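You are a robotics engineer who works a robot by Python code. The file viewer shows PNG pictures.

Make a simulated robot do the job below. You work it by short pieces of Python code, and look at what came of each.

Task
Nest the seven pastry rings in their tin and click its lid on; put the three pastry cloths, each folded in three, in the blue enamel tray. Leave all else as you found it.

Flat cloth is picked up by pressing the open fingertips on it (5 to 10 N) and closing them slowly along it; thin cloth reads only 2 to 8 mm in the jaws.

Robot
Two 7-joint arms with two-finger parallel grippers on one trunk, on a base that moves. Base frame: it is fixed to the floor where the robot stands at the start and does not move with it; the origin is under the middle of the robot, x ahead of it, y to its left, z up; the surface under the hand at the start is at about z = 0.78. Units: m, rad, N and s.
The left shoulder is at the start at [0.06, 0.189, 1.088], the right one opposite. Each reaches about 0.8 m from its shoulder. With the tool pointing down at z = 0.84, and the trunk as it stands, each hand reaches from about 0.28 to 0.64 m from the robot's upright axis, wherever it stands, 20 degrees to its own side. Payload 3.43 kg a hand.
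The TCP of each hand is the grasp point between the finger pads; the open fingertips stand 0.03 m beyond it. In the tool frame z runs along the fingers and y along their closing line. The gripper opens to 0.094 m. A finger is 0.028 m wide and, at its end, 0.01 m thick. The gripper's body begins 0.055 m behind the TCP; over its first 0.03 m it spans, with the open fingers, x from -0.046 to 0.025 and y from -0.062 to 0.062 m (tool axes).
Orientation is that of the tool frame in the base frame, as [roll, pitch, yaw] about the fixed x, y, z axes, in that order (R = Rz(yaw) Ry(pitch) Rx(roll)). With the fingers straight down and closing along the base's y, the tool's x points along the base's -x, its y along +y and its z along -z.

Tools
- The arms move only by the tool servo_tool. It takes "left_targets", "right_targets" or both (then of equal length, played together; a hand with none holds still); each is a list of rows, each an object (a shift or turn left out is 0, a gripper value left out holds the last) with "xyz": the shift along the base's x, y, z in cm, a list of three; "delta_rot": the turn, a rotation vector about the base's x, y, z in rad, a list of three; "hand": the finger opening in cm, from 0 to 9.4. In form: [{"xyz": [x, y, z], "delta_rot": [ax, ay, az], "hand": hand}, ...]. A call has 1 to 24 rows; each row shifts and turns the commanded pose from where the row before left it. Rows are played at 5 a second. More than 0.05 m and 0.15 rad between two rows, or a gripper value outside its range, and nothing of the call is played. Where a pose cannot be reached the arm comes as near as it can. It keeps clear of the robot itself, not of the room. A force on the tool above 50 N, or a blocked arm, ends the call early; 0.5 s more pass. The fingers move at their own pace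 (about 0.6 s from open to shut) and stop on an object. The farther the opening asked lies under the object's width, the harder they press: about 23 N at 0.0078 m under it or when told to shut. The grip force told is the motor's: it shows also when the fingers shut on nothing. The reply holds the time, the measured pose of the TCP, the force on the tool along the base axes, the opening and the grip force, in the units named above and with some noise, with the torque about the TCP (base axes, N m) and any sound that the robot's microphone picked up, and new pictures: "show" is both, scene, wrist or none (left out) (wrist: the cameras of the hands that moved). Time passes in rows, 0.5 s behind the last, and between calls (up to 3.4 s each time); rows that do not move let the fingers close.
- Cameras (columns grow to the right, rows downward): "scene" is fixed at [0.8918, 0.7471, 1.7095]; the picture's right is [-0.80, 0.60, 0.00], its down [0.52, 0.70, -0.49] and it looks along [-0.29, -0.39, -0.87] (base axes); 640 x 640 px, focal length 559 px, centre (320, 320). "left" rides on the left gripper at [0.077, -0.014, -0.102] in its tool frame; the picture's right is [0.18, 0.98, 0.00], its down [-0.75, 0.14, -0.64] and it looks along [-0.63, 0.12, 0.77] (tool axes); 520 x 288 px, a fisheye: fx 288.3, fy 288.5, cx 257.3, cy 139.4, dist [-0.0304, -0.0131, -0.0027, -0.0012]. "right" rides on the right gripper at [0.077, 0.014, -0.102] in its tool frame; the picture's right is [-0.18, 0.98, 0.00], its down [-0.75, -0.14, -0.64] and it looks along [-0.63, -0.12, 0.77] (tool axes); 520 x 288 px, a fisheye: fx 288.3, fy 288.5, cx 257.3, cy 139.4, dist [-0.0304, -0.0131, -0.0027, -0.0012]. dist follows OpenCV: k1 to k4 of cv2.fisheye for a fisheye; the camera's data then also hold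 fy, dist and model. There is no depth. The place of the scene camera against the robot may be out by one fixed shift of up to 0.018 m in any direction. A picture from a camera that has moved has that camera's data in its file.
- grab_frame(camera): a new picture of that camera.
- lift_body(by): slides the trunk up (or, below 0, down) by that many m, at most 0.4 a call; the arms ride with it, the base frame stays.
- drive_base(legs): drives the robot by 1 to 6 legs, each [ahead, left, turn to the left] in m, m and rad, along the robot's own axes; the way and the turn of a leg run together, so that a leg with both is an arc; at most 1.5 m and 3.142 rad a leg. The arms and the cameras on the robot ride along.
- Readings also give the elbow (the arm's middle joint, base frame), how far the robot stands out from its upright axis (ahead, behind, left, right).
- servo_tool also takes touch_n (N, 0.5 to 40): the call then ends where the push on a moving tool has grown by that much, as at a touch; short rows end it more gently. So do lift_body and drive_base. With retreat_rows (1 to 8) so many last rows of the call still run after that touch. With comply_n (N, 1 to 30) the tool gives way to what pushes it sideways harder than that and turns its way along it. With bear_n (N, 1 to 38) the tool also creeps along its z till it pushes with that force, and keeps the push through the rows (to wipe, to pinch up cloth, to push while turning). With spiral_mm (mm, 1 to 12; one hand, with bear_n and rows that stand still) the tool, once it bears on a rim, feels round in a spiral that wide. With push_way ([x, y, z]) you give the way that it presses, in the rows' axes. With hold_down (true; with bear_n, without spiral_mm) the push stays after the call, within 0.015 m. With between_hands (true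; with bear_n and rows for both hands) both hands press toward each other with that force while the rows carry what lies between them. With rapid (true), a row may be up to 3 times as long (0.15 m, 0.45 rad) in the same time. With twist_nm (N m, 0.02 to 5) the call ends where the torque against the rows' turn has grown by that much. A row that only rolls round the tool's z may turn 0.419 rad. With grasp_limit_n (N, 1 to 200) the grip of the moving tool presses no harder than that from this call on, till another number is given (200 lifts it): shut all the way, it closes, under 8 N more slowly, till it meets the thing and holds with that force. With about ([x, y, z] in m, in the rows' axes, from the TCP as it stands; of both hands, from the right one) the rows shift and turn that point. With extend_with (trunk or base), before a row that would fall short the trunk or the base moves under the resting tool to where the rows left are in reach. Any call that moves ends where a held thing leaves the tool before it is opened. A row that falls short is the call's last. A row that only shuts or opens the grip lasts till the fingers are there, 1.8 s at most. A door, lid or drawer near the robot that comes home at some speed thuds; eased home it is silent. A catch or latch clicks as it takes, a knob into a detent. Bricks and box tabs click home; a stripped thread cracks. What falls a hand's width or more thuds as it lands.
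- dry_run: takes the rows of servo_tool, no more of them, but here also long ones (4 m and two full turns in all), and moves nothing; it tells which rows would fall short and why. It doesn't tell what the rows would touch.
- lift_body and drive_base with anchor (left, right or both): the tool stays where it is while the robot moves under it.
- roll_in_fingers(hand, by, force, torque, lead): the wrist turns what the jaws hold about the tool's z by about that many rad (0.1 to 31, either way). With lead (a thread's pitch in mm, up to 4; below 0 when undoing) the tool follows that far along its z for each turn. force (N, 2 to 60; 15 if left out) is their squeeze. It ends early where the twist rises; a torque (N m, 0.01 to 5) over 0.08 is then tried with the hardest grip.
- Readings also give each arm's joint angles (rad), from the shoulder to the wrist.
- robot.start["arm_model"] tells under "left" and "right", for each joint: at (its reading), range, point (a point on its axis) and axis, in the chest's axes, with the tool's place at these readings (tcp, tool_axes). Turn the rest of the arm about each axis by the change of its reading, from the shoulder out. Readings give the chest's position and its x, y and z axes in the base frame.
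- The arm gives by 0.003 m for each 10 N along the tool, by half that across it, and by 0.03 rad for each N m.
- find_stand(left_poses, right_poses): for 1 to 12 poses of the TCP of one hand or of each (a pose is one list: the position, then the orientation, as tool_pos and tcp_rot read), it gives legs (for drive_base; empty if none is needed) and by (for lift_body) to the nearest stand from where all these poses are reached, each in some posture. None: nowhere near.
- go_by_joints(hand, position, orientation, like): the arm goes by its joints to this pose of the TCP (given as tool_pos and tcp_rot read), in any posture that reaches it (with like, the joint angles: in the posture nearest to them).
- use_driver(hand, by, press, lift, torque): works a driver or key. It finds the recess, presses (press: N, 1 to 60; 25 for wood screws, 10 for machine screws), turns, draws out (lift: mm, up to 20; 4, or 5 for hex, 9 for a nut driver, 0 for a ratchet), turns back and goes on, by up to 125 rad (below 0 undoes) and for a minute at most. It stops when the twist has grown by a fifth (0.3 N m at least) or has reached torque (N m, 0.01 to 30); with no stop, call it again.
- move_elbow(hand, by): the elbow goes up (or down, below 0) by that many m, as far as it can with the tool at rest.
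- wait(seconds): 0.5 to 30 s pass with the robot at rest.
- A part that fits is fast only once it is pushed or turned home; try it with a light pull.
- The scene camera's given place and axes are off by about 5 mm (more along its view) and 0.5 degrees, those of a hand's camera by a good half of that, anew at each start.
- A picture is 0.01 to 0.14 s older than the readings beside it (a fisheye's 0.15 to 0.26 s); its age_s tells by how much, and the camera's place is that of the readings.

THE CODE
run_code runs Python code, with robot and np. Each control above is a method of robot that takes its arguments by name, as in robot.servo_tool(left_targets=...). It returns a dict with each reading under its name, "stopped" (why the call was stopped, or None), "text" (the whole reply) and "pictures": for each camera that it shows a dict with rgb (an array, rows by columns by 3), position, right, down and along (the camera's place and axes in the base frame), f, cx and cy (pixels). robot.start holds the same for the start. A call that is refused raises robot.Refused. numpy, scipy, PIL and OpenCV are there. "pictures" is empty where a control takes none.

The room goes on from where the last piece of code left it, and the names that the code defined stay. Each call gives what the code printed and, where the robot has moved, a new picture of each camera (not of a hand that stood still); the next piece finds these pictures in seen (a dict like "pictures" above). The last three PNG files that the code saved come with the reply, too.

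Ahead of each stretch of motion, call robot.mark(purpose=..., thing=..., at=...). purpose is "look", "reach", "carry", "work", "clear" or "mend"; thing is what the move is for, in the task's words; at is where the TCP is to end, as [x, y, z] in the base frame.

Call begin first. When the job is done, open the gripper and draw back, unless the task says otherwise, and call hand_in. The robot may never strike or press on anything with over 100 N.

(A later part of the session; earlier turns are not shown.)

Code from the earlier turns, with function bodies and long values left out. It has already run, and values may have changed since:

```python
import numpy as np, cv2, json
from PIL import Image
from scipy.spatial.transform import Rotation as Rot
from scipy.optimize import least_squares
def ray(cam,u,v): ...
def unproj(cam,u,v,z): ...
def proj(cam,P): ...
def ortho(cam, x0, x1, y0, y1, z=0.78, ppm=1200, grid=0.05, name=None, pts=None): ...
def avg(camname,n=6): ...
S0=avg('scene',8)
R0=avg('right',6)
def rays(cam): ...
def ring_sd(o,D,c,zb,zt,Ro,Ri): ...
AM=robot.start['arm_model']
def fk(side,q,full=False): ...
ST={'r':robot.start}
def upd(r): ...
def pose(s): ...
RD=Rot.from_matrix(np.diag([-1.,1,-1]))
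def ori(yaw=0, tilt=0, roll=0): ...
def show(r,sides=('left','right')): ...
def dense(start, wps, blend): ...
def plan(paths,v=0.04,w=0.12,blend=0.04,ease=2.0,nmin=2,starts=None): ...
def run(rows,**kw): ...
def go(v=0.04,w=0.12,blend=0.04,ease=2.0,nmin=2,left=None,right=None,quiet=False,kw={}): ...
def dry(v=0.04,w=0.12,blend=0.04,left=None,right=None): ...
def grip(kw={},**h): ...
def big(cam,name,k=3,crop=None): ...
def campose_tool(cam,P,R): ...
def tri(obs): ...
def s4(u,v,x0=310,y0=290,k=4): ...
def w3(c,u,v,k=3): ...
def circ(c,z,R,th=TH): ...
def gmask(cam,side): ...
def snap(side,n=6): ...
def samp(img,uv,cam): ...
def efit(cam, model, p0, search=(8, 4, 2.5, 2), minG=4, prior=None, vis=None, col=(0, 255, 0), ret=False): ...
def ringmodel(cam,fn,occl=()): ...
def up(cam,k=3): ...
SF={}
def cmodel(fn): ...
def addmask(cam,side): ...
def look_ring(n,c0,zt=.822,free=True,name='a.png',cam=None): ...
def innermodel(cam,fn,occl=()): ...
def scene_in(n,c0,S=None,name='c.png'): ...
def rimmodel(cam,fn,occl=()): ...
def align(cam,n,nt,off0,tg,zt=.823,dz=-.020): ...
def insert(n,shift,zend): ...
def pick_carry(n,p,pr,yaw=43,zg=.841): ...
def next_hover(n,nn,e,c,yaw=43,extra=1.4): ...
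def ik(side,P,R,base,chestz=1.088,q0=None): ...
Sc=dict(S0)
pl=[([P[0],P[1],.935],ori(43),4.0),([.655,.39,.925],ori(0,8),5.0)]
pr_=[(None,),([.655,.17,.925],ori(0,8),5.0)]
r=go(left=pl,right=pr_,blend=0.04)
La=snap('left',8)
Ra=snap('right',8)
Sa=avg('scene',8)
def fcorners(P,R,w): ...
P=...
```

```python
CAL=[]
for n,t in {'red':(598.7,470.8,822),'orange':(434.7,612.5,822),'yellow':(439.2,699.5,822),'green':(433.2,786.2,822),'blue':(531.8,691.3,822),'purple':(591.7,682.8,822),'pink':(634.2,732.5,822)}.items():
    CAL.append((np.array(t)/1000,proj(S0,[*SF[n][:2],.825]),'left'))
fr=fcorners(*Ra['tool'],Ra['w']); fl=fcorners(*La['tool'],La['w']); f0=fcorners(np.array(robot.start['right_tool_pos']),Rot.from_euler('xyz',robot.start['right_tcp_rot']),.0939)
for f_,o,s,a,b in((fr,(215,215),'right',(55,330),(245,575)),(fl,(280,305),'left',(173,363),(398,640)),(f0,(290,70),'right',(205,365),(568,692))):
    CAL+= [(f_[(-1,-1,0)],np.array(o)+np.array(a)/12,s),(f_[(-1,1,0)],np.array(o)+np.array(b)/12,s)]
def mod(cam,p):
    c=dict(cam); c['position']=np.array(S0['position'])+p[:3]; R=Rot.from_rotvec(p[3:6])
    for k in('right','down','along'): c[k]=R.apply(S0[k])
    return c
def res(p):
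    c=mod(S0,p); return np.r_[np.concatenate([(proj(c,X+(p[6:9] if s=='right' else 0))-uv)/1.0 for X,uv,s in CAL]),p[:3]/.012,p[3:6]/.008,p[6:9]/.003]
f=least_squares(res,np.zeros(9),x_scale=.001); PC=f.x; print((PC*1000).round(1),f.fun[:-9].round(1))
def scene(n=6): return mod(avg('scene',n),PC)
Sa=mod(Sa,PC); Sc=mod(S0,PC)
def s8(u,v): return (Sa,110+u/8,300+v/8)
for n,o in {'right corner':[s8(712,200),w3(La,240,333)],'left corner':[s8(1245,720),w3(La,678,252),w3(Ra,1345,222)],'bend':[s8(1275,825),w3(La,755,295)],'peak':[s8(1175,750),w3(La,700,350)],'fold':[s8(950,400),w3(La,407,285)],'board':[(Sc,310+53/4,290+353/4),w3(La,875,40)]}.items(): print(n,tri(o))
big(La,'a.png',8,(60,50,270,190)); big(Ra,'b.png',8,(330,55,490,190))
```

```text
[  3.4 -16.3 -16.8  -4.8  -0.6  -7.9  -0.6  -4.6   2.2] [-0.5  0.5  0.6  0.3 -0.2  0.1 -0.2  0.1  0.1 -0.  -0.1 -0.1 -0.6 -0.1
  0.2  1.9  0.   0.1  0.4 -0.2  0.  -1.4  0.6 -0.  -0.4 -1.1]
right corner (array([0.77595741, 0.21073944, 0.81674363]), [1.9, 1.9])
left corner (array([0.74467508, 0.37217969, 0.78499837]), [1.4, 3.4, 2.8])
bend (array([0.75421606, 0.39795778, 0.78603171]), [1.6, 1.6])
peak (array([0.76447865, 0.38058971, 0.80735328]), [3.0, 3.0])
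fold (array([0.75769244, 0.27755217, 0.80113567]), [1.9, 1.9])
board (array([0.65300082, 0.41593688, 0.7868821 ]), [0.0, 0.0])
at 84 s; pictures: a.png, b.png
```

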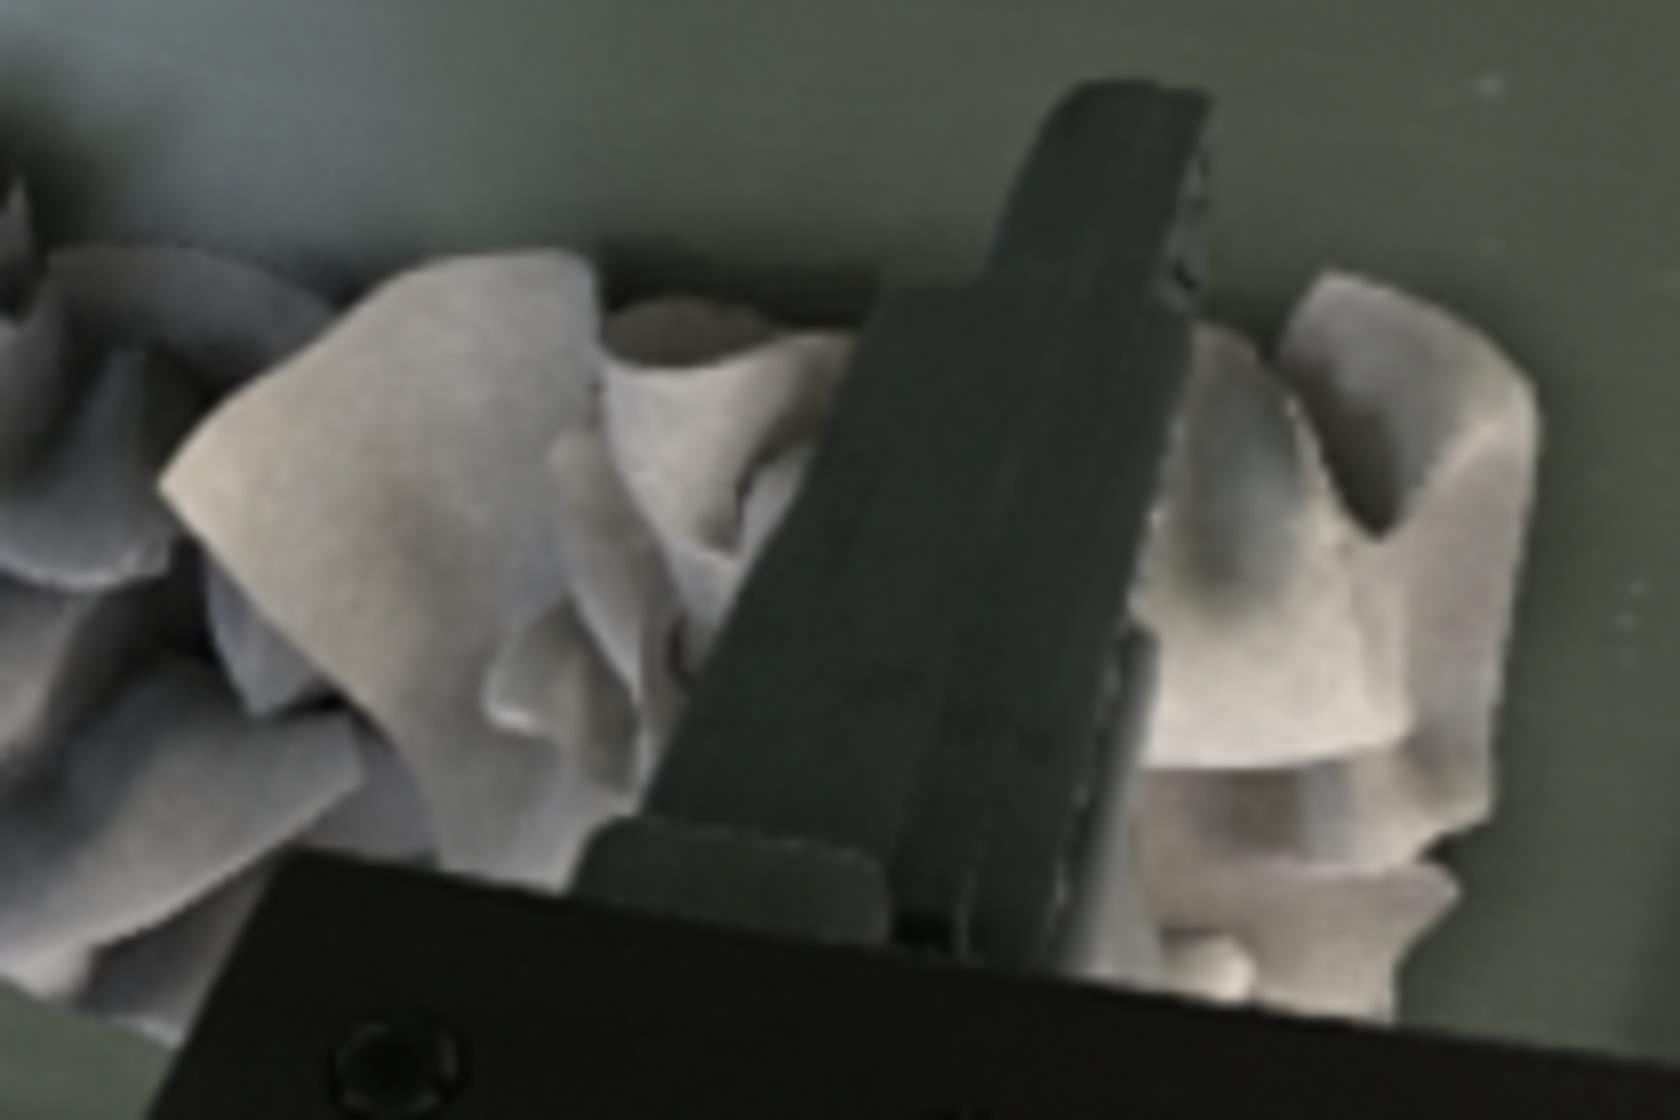

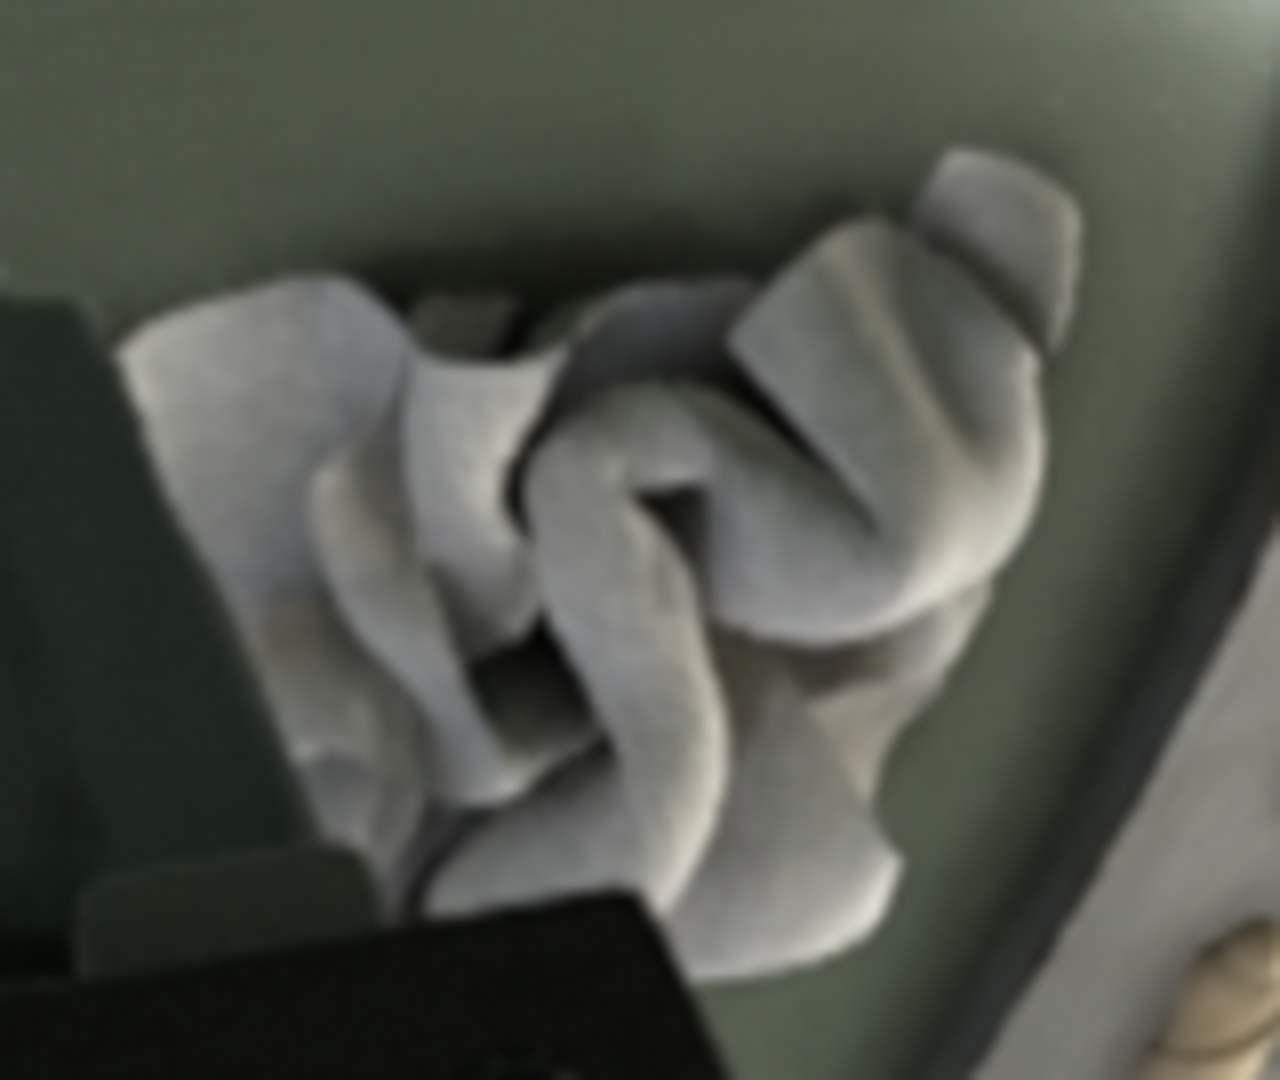

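```python
def ori2(az,tilt,spin,lean=0): return Rot.from_euler('z',az,degrees=True)*Rot.from_euler('x',lean,degrees=True)*Rot.from_euler('y',-tilt,degrees=True)*Rot.from_euler('z',spin,degrees=True)*RD
def tcp(tip,R): return np.array(tip,float)-R.apply([0,0,.03])
def tip(s):
    P,R=pose(s); return P+R.apply([0,0,.03])
Rg=ori2(15,60,90); p=tcp([.732,.219,.824],Rg)
print(ik('right',p,Rg,(.081,.339),q0=ST['r']['right_joint angles']))
dry(right=[(p,Rg,3.0)])
```

```text
(np.float64(4.1407084697409066e-08), array([-0.03957687,  0.63393423,  0.98406623,  1.10220646, -0.3241837 ,
       -0.63946768, -1.42123144]))
N 19 right hand would fall short: row 15, 16, 17, 18 (row 15: joint 3, 5 at its end (1 is at the shoulder); short by 0.003 m and 0.07 rad; another posture of the arm reaches the last pose; with extend_with the robot looks for a place from which the rows are in reach)
at 84 s; pictures: scene
```

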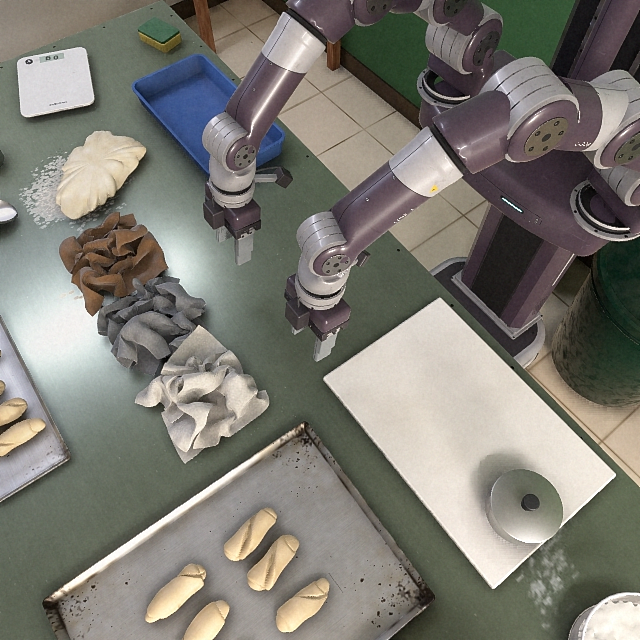

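```python
def shoulder(s):
    r=ST['r']; A=np.array(r['chest axes']); return np.array(r['chest position'])+A[0]*.0594+A[1]*(.1873 if s=='left' else -.1904)
def azi(s,p):
    d=np.array(p)[:2]-shoulder(s)[:2]; return np.degrees(np.arctan2(d[1],d[0]))
def inplane(s,tips,tilts,spins,grips=None,n=3):
    # fingertip waypoints with tilt and spin; the fingers stay in the arm's plane
    W=[]; K=len(tips)
    for u in np.linspace(0,K-1,(K-1)*n+1)[1:]:
        f=lambda a: np.array([np.interp(u,np.arange(K),np.array(a,float).reshape(K,-1)[:,i]) for i in range(np.array(a).reshape(K,-1).shape[1])])
        t=f(tips); R=ori2(azi(s,t),f(tilts)[0],f(spins)[0]); W.append((tcp(t,R),R,None if grips is None else f(grips)[0]))
    return W
t0=tip('right'); print(t0,azi('right',t0))
Wr=inplane('right',[t0,[.732,.222,.824]],[8,60],[-2,90],[5,3],n=8)
dry(right=Wr)
```

```text
[0.65910797 0.16892015 0.89486894] 2.132713081716608
N 18 every row is in reach
at 84 s; pictures: scene
```

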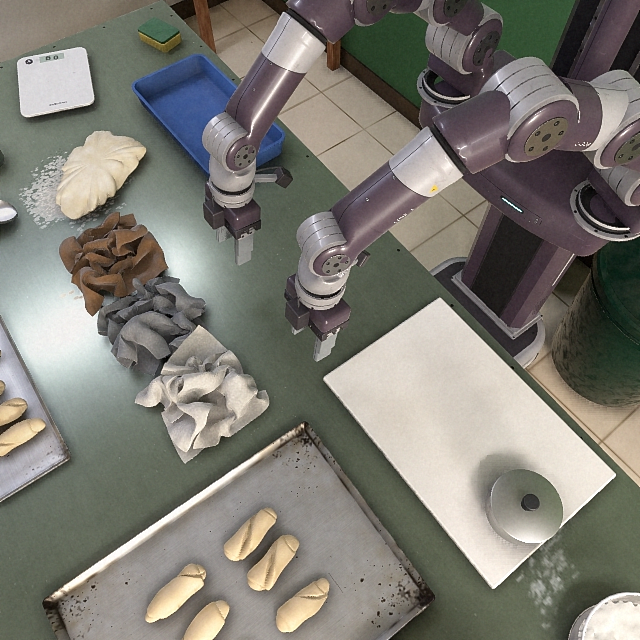

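```python
robot.mark(purpose='reach',thing='white pastry cloth',at=Wr[-1][0].tolist())
r=go(right=Wr,blend=0); print(r['right_joint angles'],tip('right'))
Rb=snap('right',8); Lb=snap('left',8); Sb=scene(6)
big(Rb,'a.png'); big(Lb,'b.png',7,(0,30,220,190)); big(Sb,'c.png',8,(130,270,290,430))
```

```text
rows 18
t 89.2 stopped: None base [0.0814, 0.3393, 0.001] chest z 1.0877
  right [0.706, 0.218, 0.8394] yaw/tilt/roll [ 97.3   0.2 -59.8] F [-0.4, 0.9, 0.2] w 0.0319 g 0.1
  * right joints allow a turn about the tool's z of [4.538, -1.396]
[-0.112, 0.663, 0.873, 1.236, -0.023, -0.679, -1.559] [0.73171266 0.2213235  0.82430651]
at 89 s; pictures: scene, right, a.png, b.png, c.png
```

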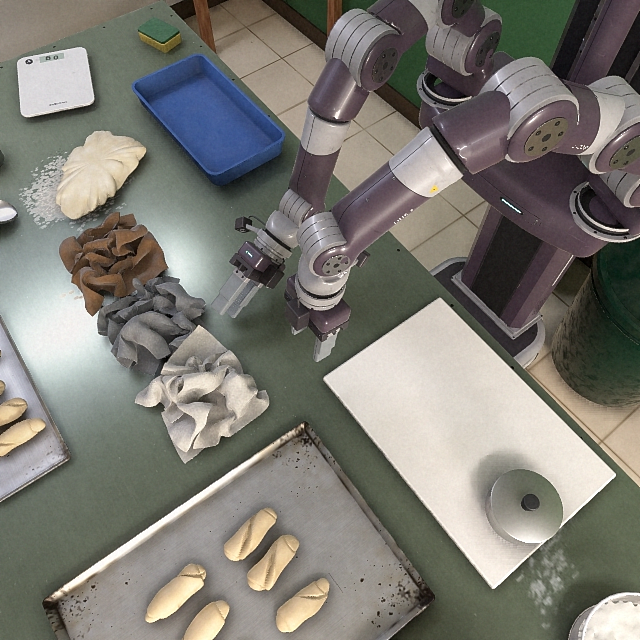

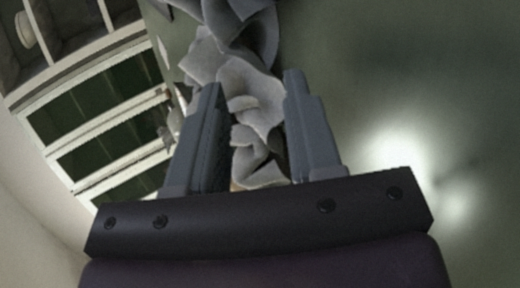

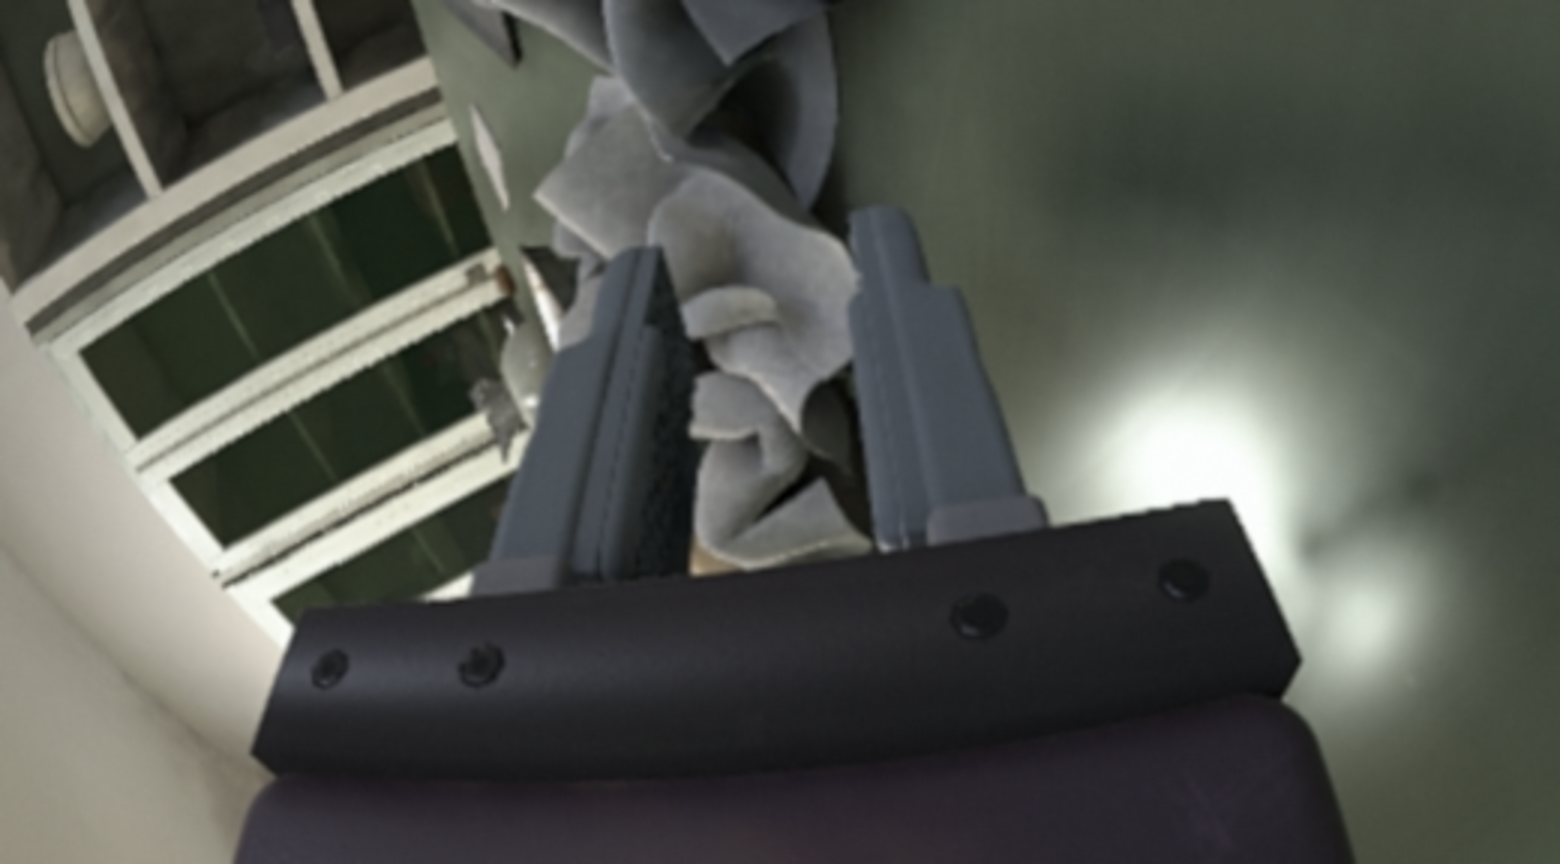

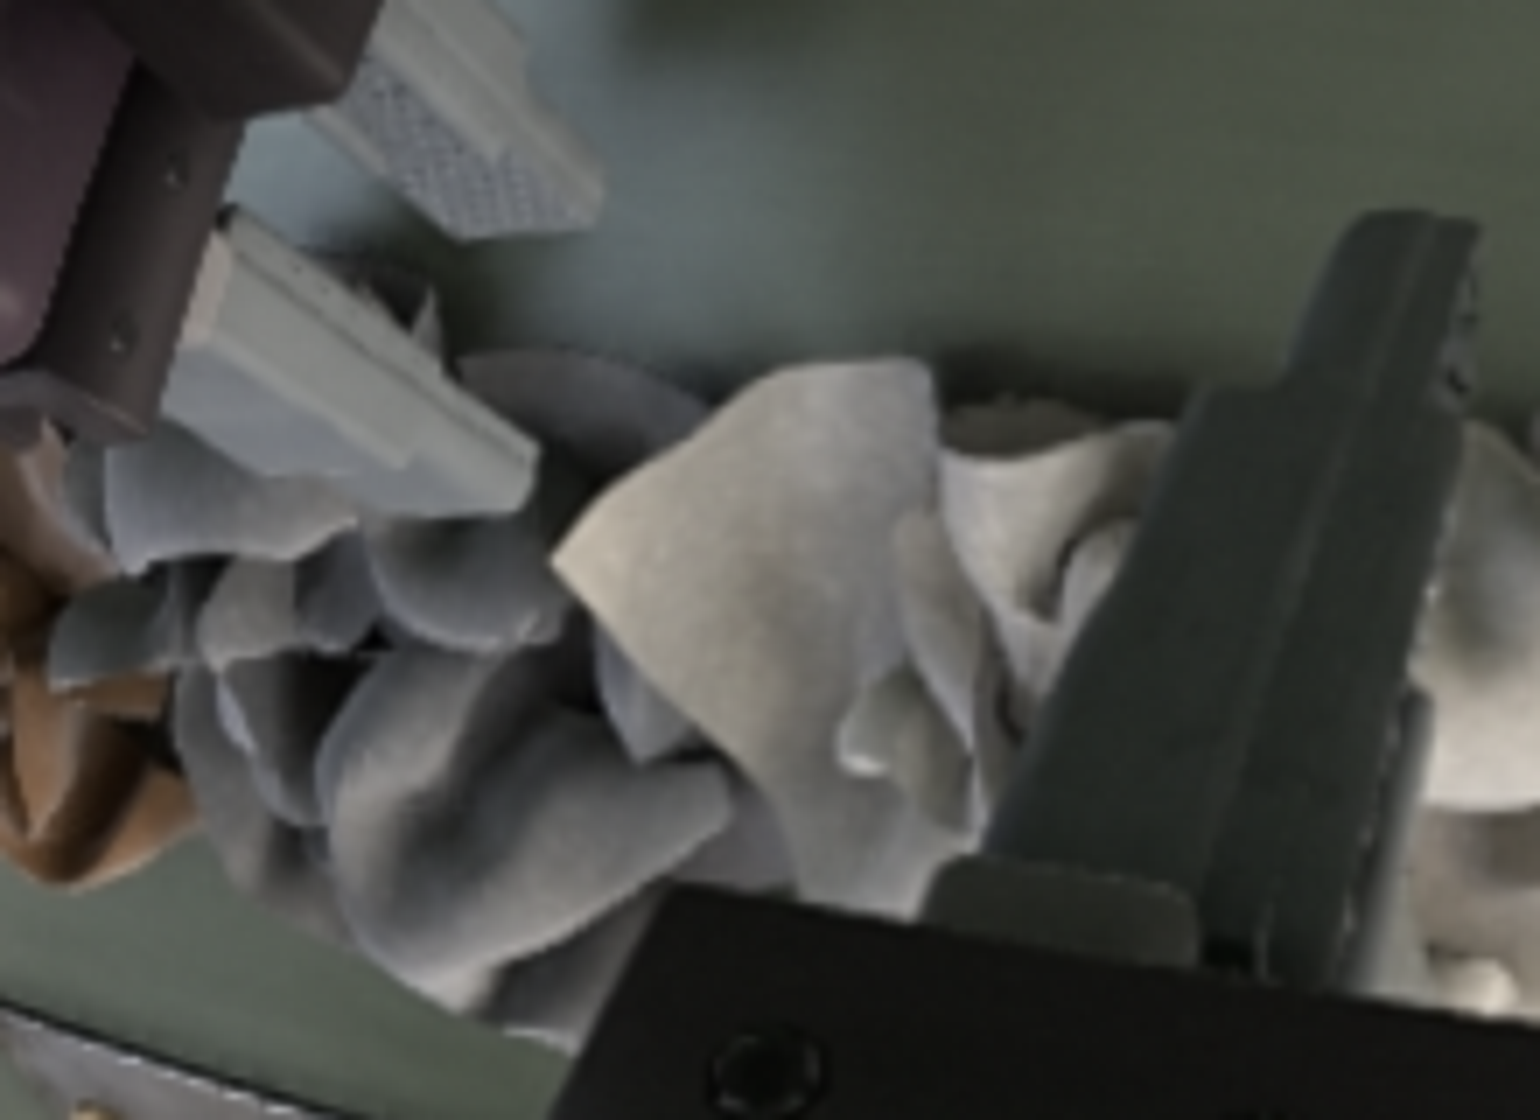

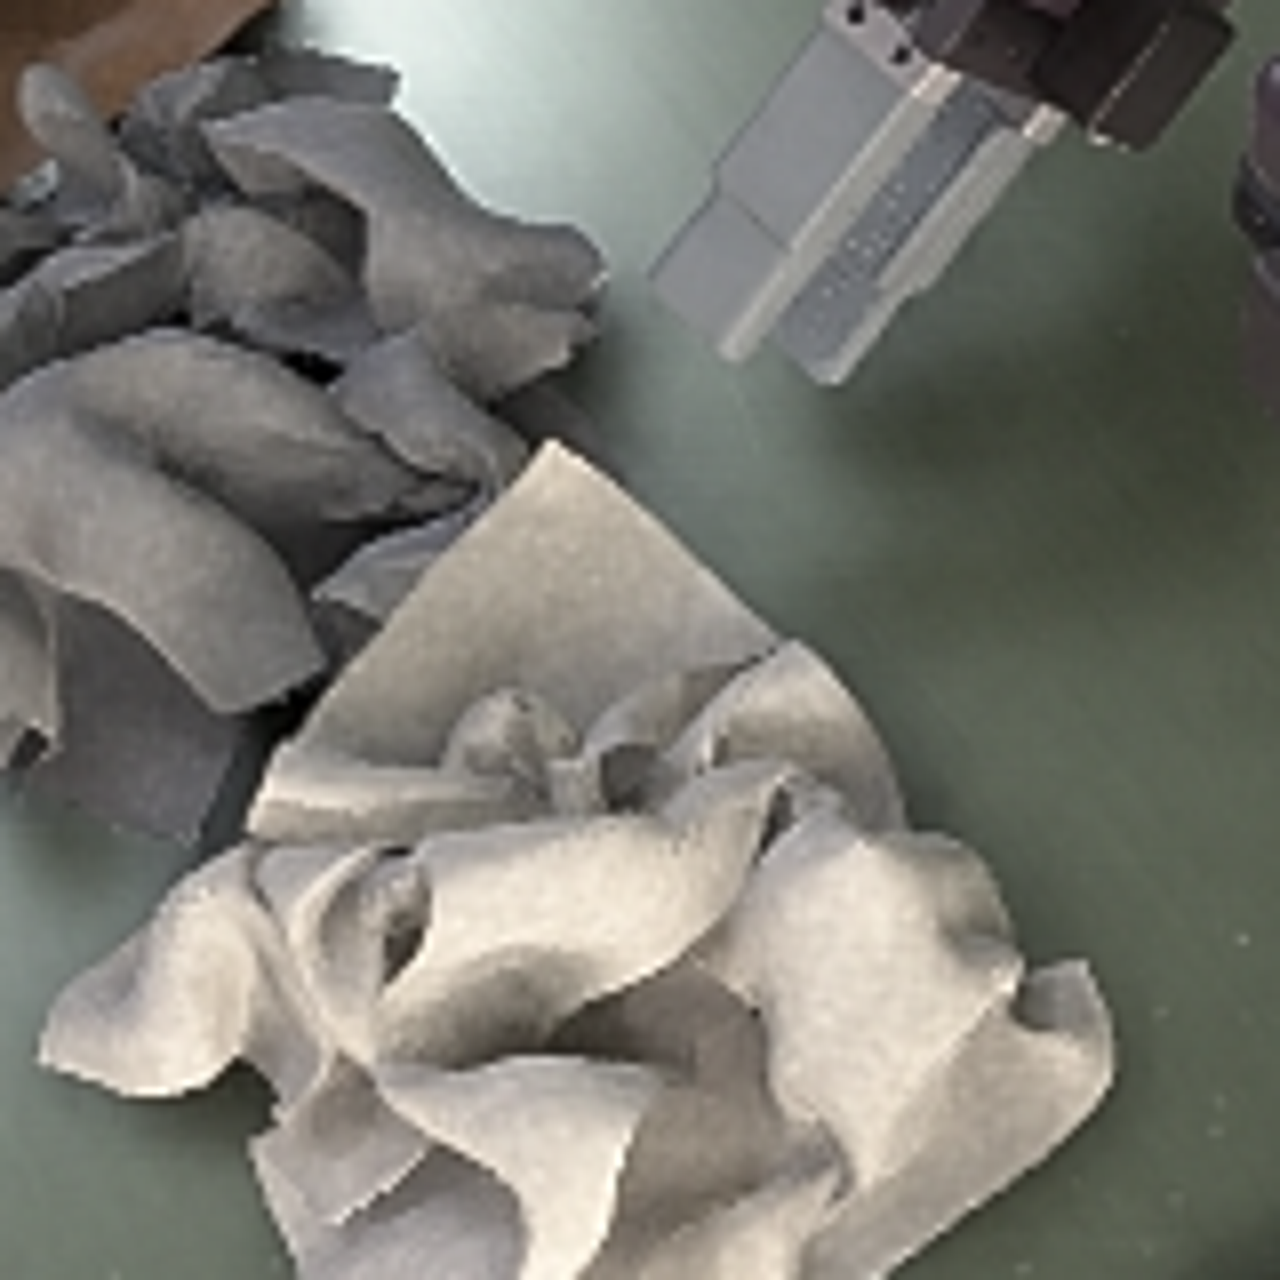

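```python
def epi(camA,uv,camB,zs=np.arange(.78,.851,.01),vis=None,k=1,o=(0,0),col=(255,0,0)):
    for z in zs:
        q=proj(camB,unproj(camA,*uv,z))+(.5 if camB.get('model')=='fisheye' else 0); q=(q-o)*k
        cv2.circle(vis,(int(q[0]),int(q[1])),3 if abs(z-.8)>1e-4 else 6,col,-1)
vis=np.array(Image.fromarray(Rb['rgb']).crop((160,0,320,130)).resize((1440,1170),Image.BICUBIC))
for uv,col in (((553,440),(255,0,0)),((640,510),(0,255,0)),((720,590),(0,0,255)),((480,510),(255,255,0))):
    epi(Sb,(130+uv[0]/8,270+uv[1]/8),Rb,vis=vis,k=9,o=(160,0),col=col)
Image.fromarray(vis).save('a.png')
for uv in ((553,440),(640,510),(720,590),(480,510)): print([unproj(Sb,130+uv[0]/8,270+uv[1]/8,z).round(3) for z in(.79,.80,.81,.82)])
P,R=Rb['tool']; cT=campose_tool(Rb,P,R)
for o in((662,247),(849,212)): print(unproj(cT,o[0]/3-.5,o[1]/3-.5,.03).round(4))
```

```text
[array([0.772, 0.193, 0.79 ]), array([0.773, 0.199, 0.8  ]), array([0.774, 0.205, 0.81 ]), array([0.776, 0.211, 0.82 ])]
[array([0.765, 0.221, 0.79 ]), array([0.767, 0.226, 0.8  ]), array([0.768, 0.232, 0.81 ]), array([0.77 , 0.238, 0.82 ])]
[array([0.762, 0.249, 0.79 ]), array([0.763, 0.255, 0.8  ]), array([0.765, 0.26 , 0.81 ]), array([0.766, 0.265, 0.82 ])]
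[array([0.795, 0.198, 0.79 ]), array([0.796, 0.204, 0.8  ]), array([0.797, 0.21 , 0.81 ]), array([0.798, 0.216, 0.82 ])]
[ 0.0104 -0.017   0.03  ]
[0.0111 0.0158 0.03  ]
at 89 s; pictures: a.png
```

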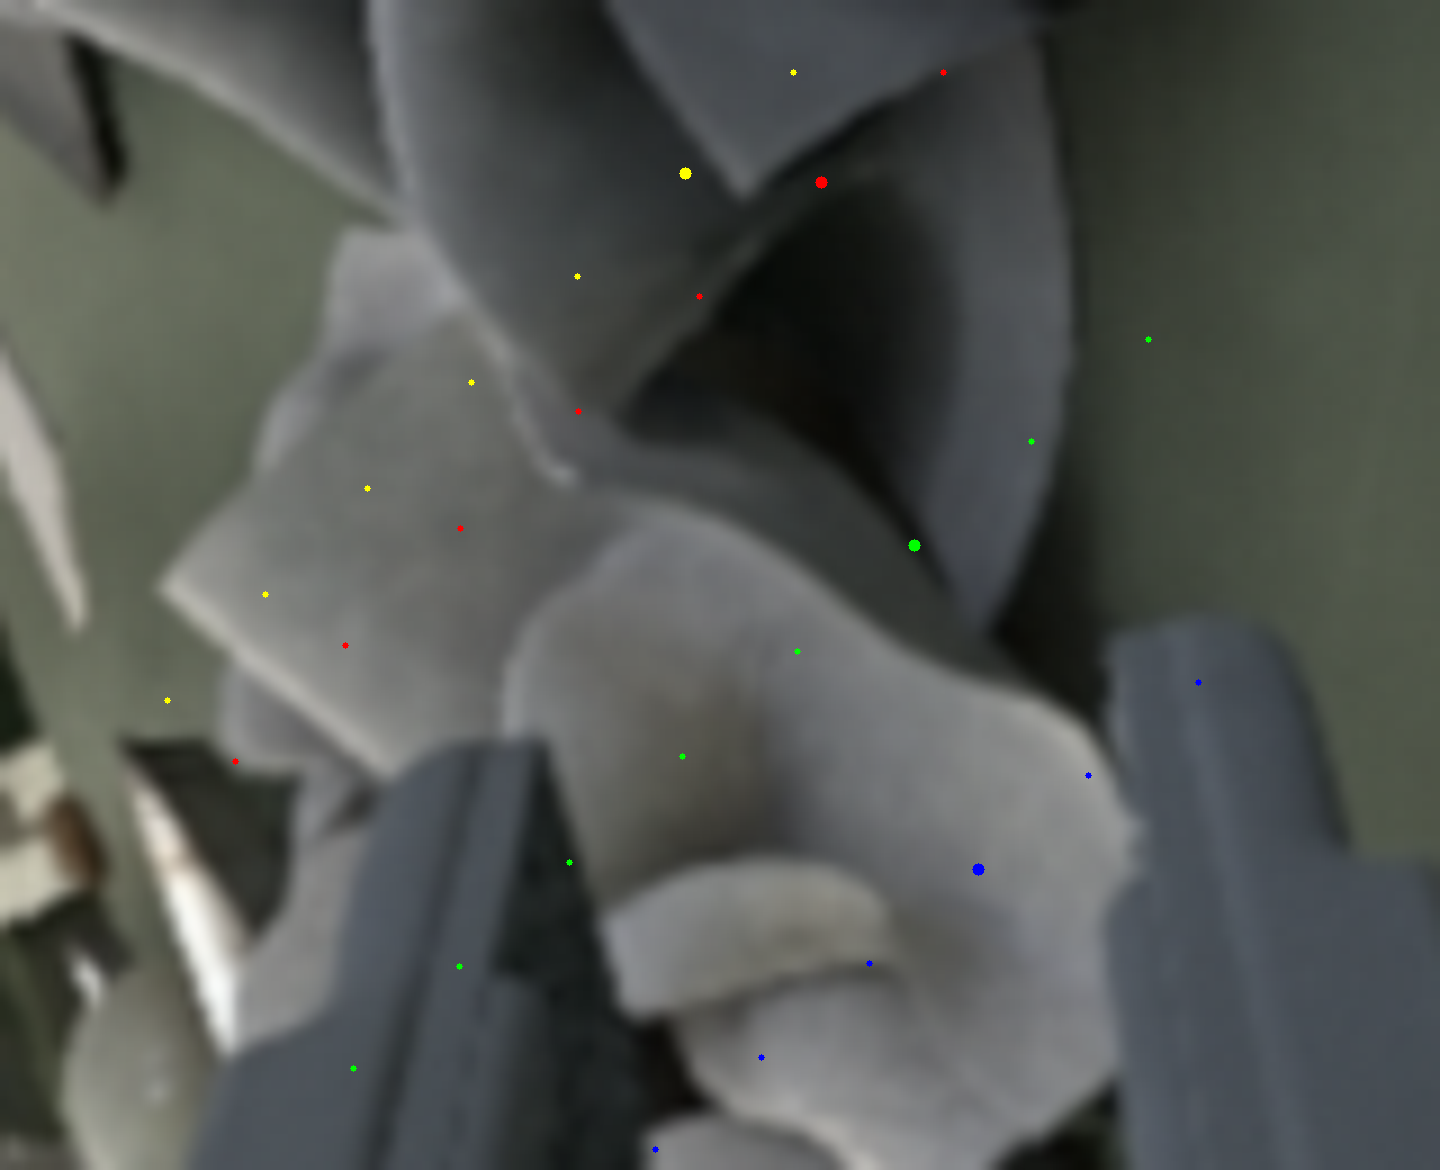

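```python
t0=tip('right')
Wr=inplane('right',[t0,[.755,.226,.814],[.792,.228,.811]],[60,60,60],[90,118,118],[3,2.8,2.8],n=3)
robot.mark(purpose='reach',thing='white pastry cloth',at=Wr[-1][0].tolist())
r=go(right=Wr,blend=0,v=0.014,w=0.12,ease=1.5); print(tip('right'))
Rb=snap('right',5); Lb=snap('left',5); Sb=scene(5)
big(Rb,'a.png',6,(130,0,390,190)); big(Lb,'b.png',6,(0,30,220,190)); big(Sb,'c.png',8,(150,280,270,400))
```

```text
rows 9
t 92.0 stopped: None base [0.0814, 0.3393, 0.001] chest z 1.0877
  right [0.7653, 0.2249, 0.8254] yaw/tilt/roll [111.8 -24.2 -57. ] F [-0.3, 0.5, -0.2] w 0.0288 g 0.0
  * right joints allow a turn about the tool's z of [5.061, -0.873]
[0.79114235 0.22803426 0.81048861]
at 92 s; pictures: scene, right, a.png, b.png, c.png
```

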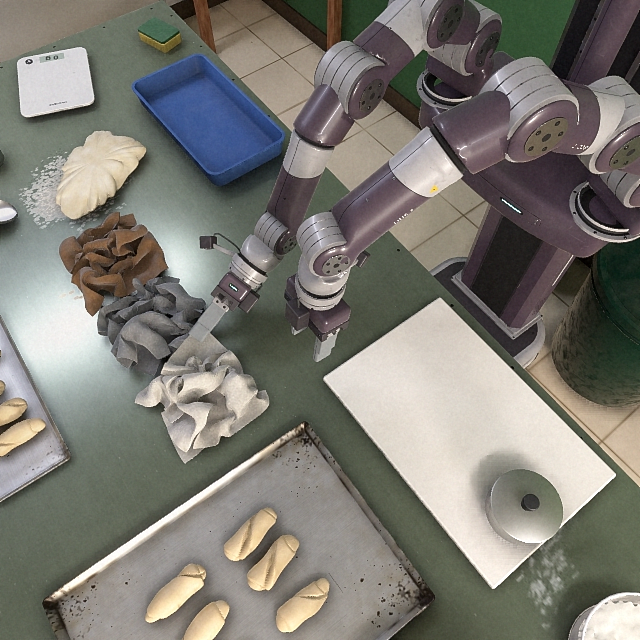

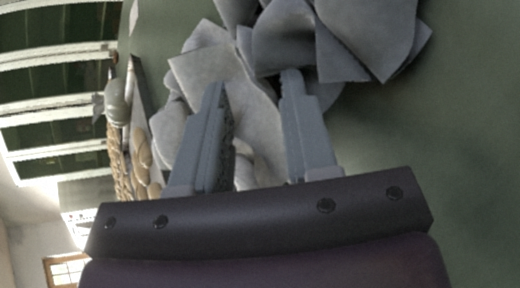

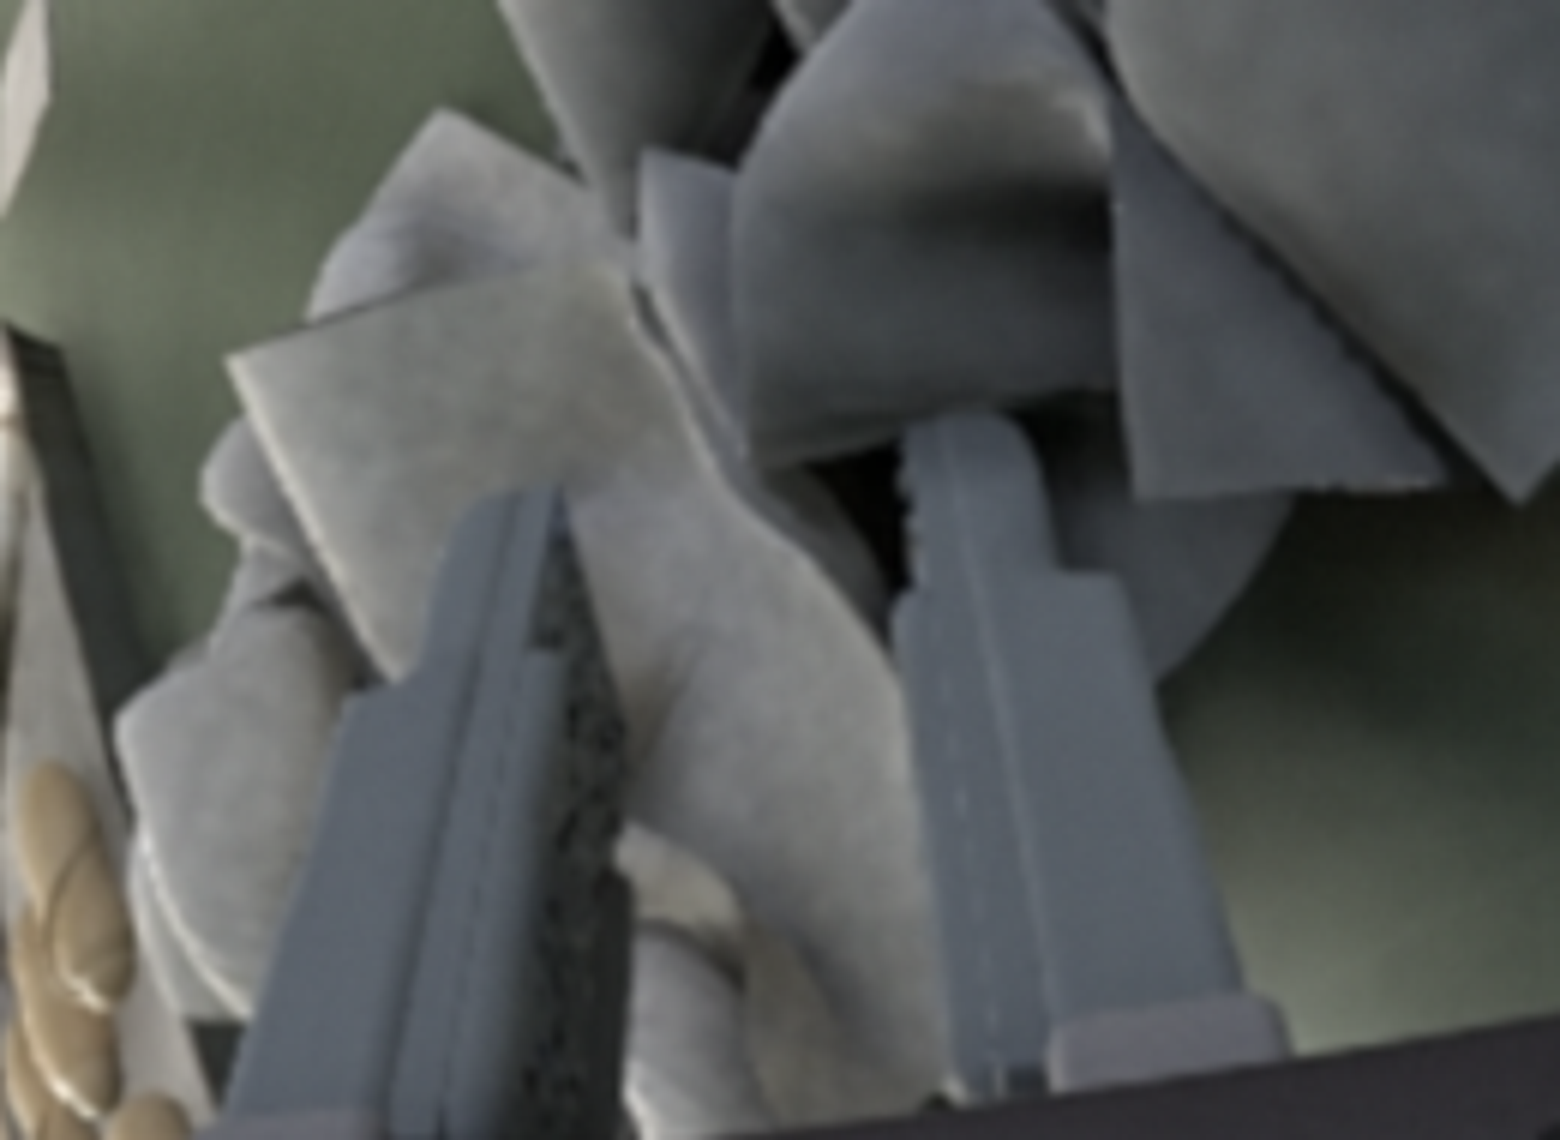

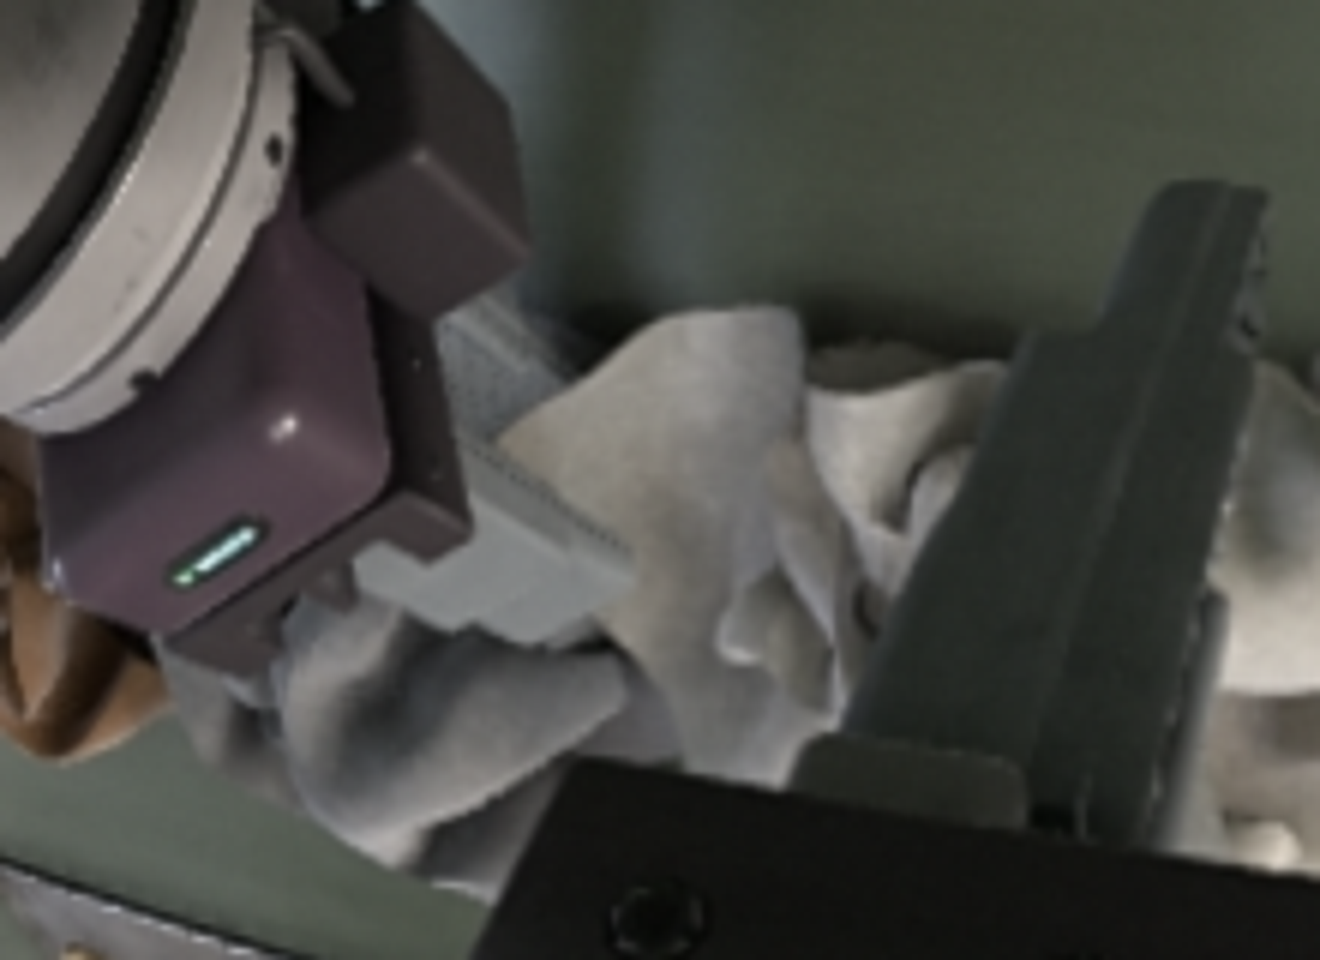

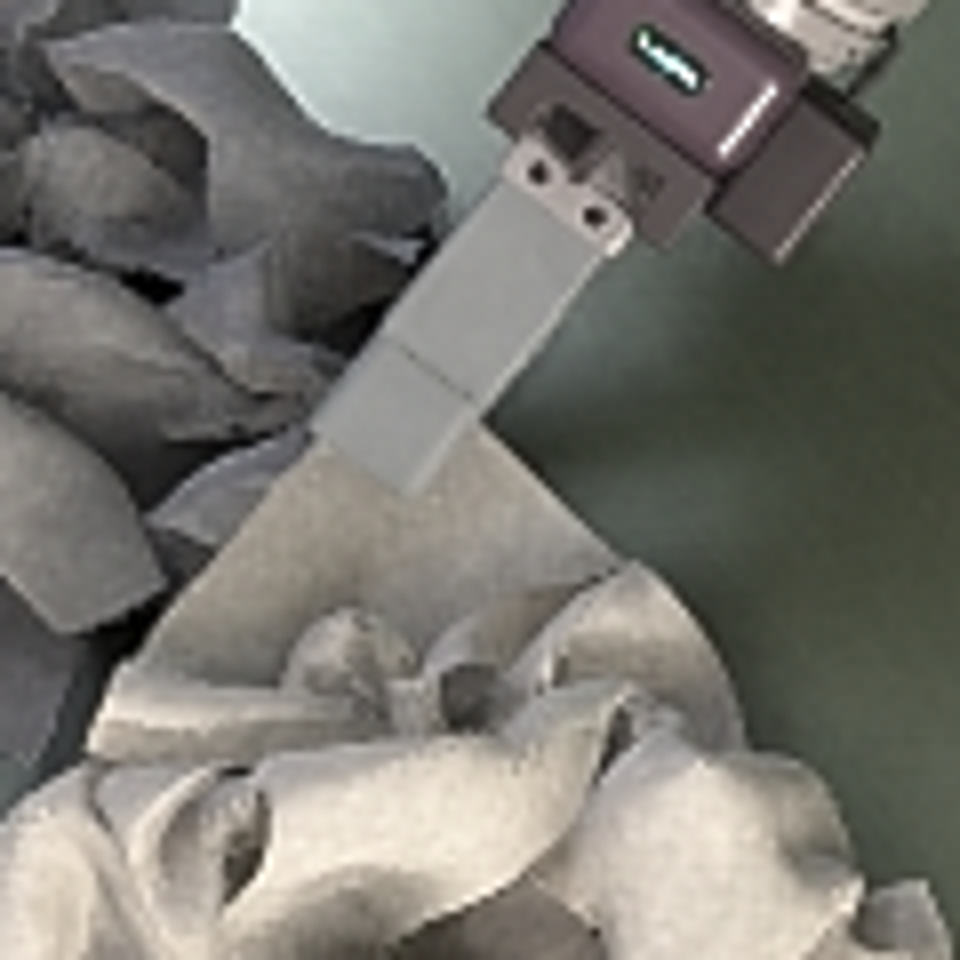

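```python
r=grip(right=0)
Rb=snap('right',5); Lb=snap('left',5)
big(Rb,'a.png',5,(130,0,390,190)); big(Lb,'b.png',5,(0,30,220,190))
```

```text
t 92.5 stopped: None base [0.0814, 0.3393, 0.001] chest z 1.0877
  right [0.7648, 0.2246, 0.8262] yaw/tilt/roll [111.8 -24.1 -56.9] F [-0.2, 0.4, 0.3] w 0.0019 g 22.6
  * left_mean force [0.38, -0.17, 0.01]
  * right_mean force [-0.3, 0.6, -0.02]
  * right joints allow a turn about the tool's z of [5.061, -0.873]
at 93 s; pictures: scene, right, a.png, b.png
```

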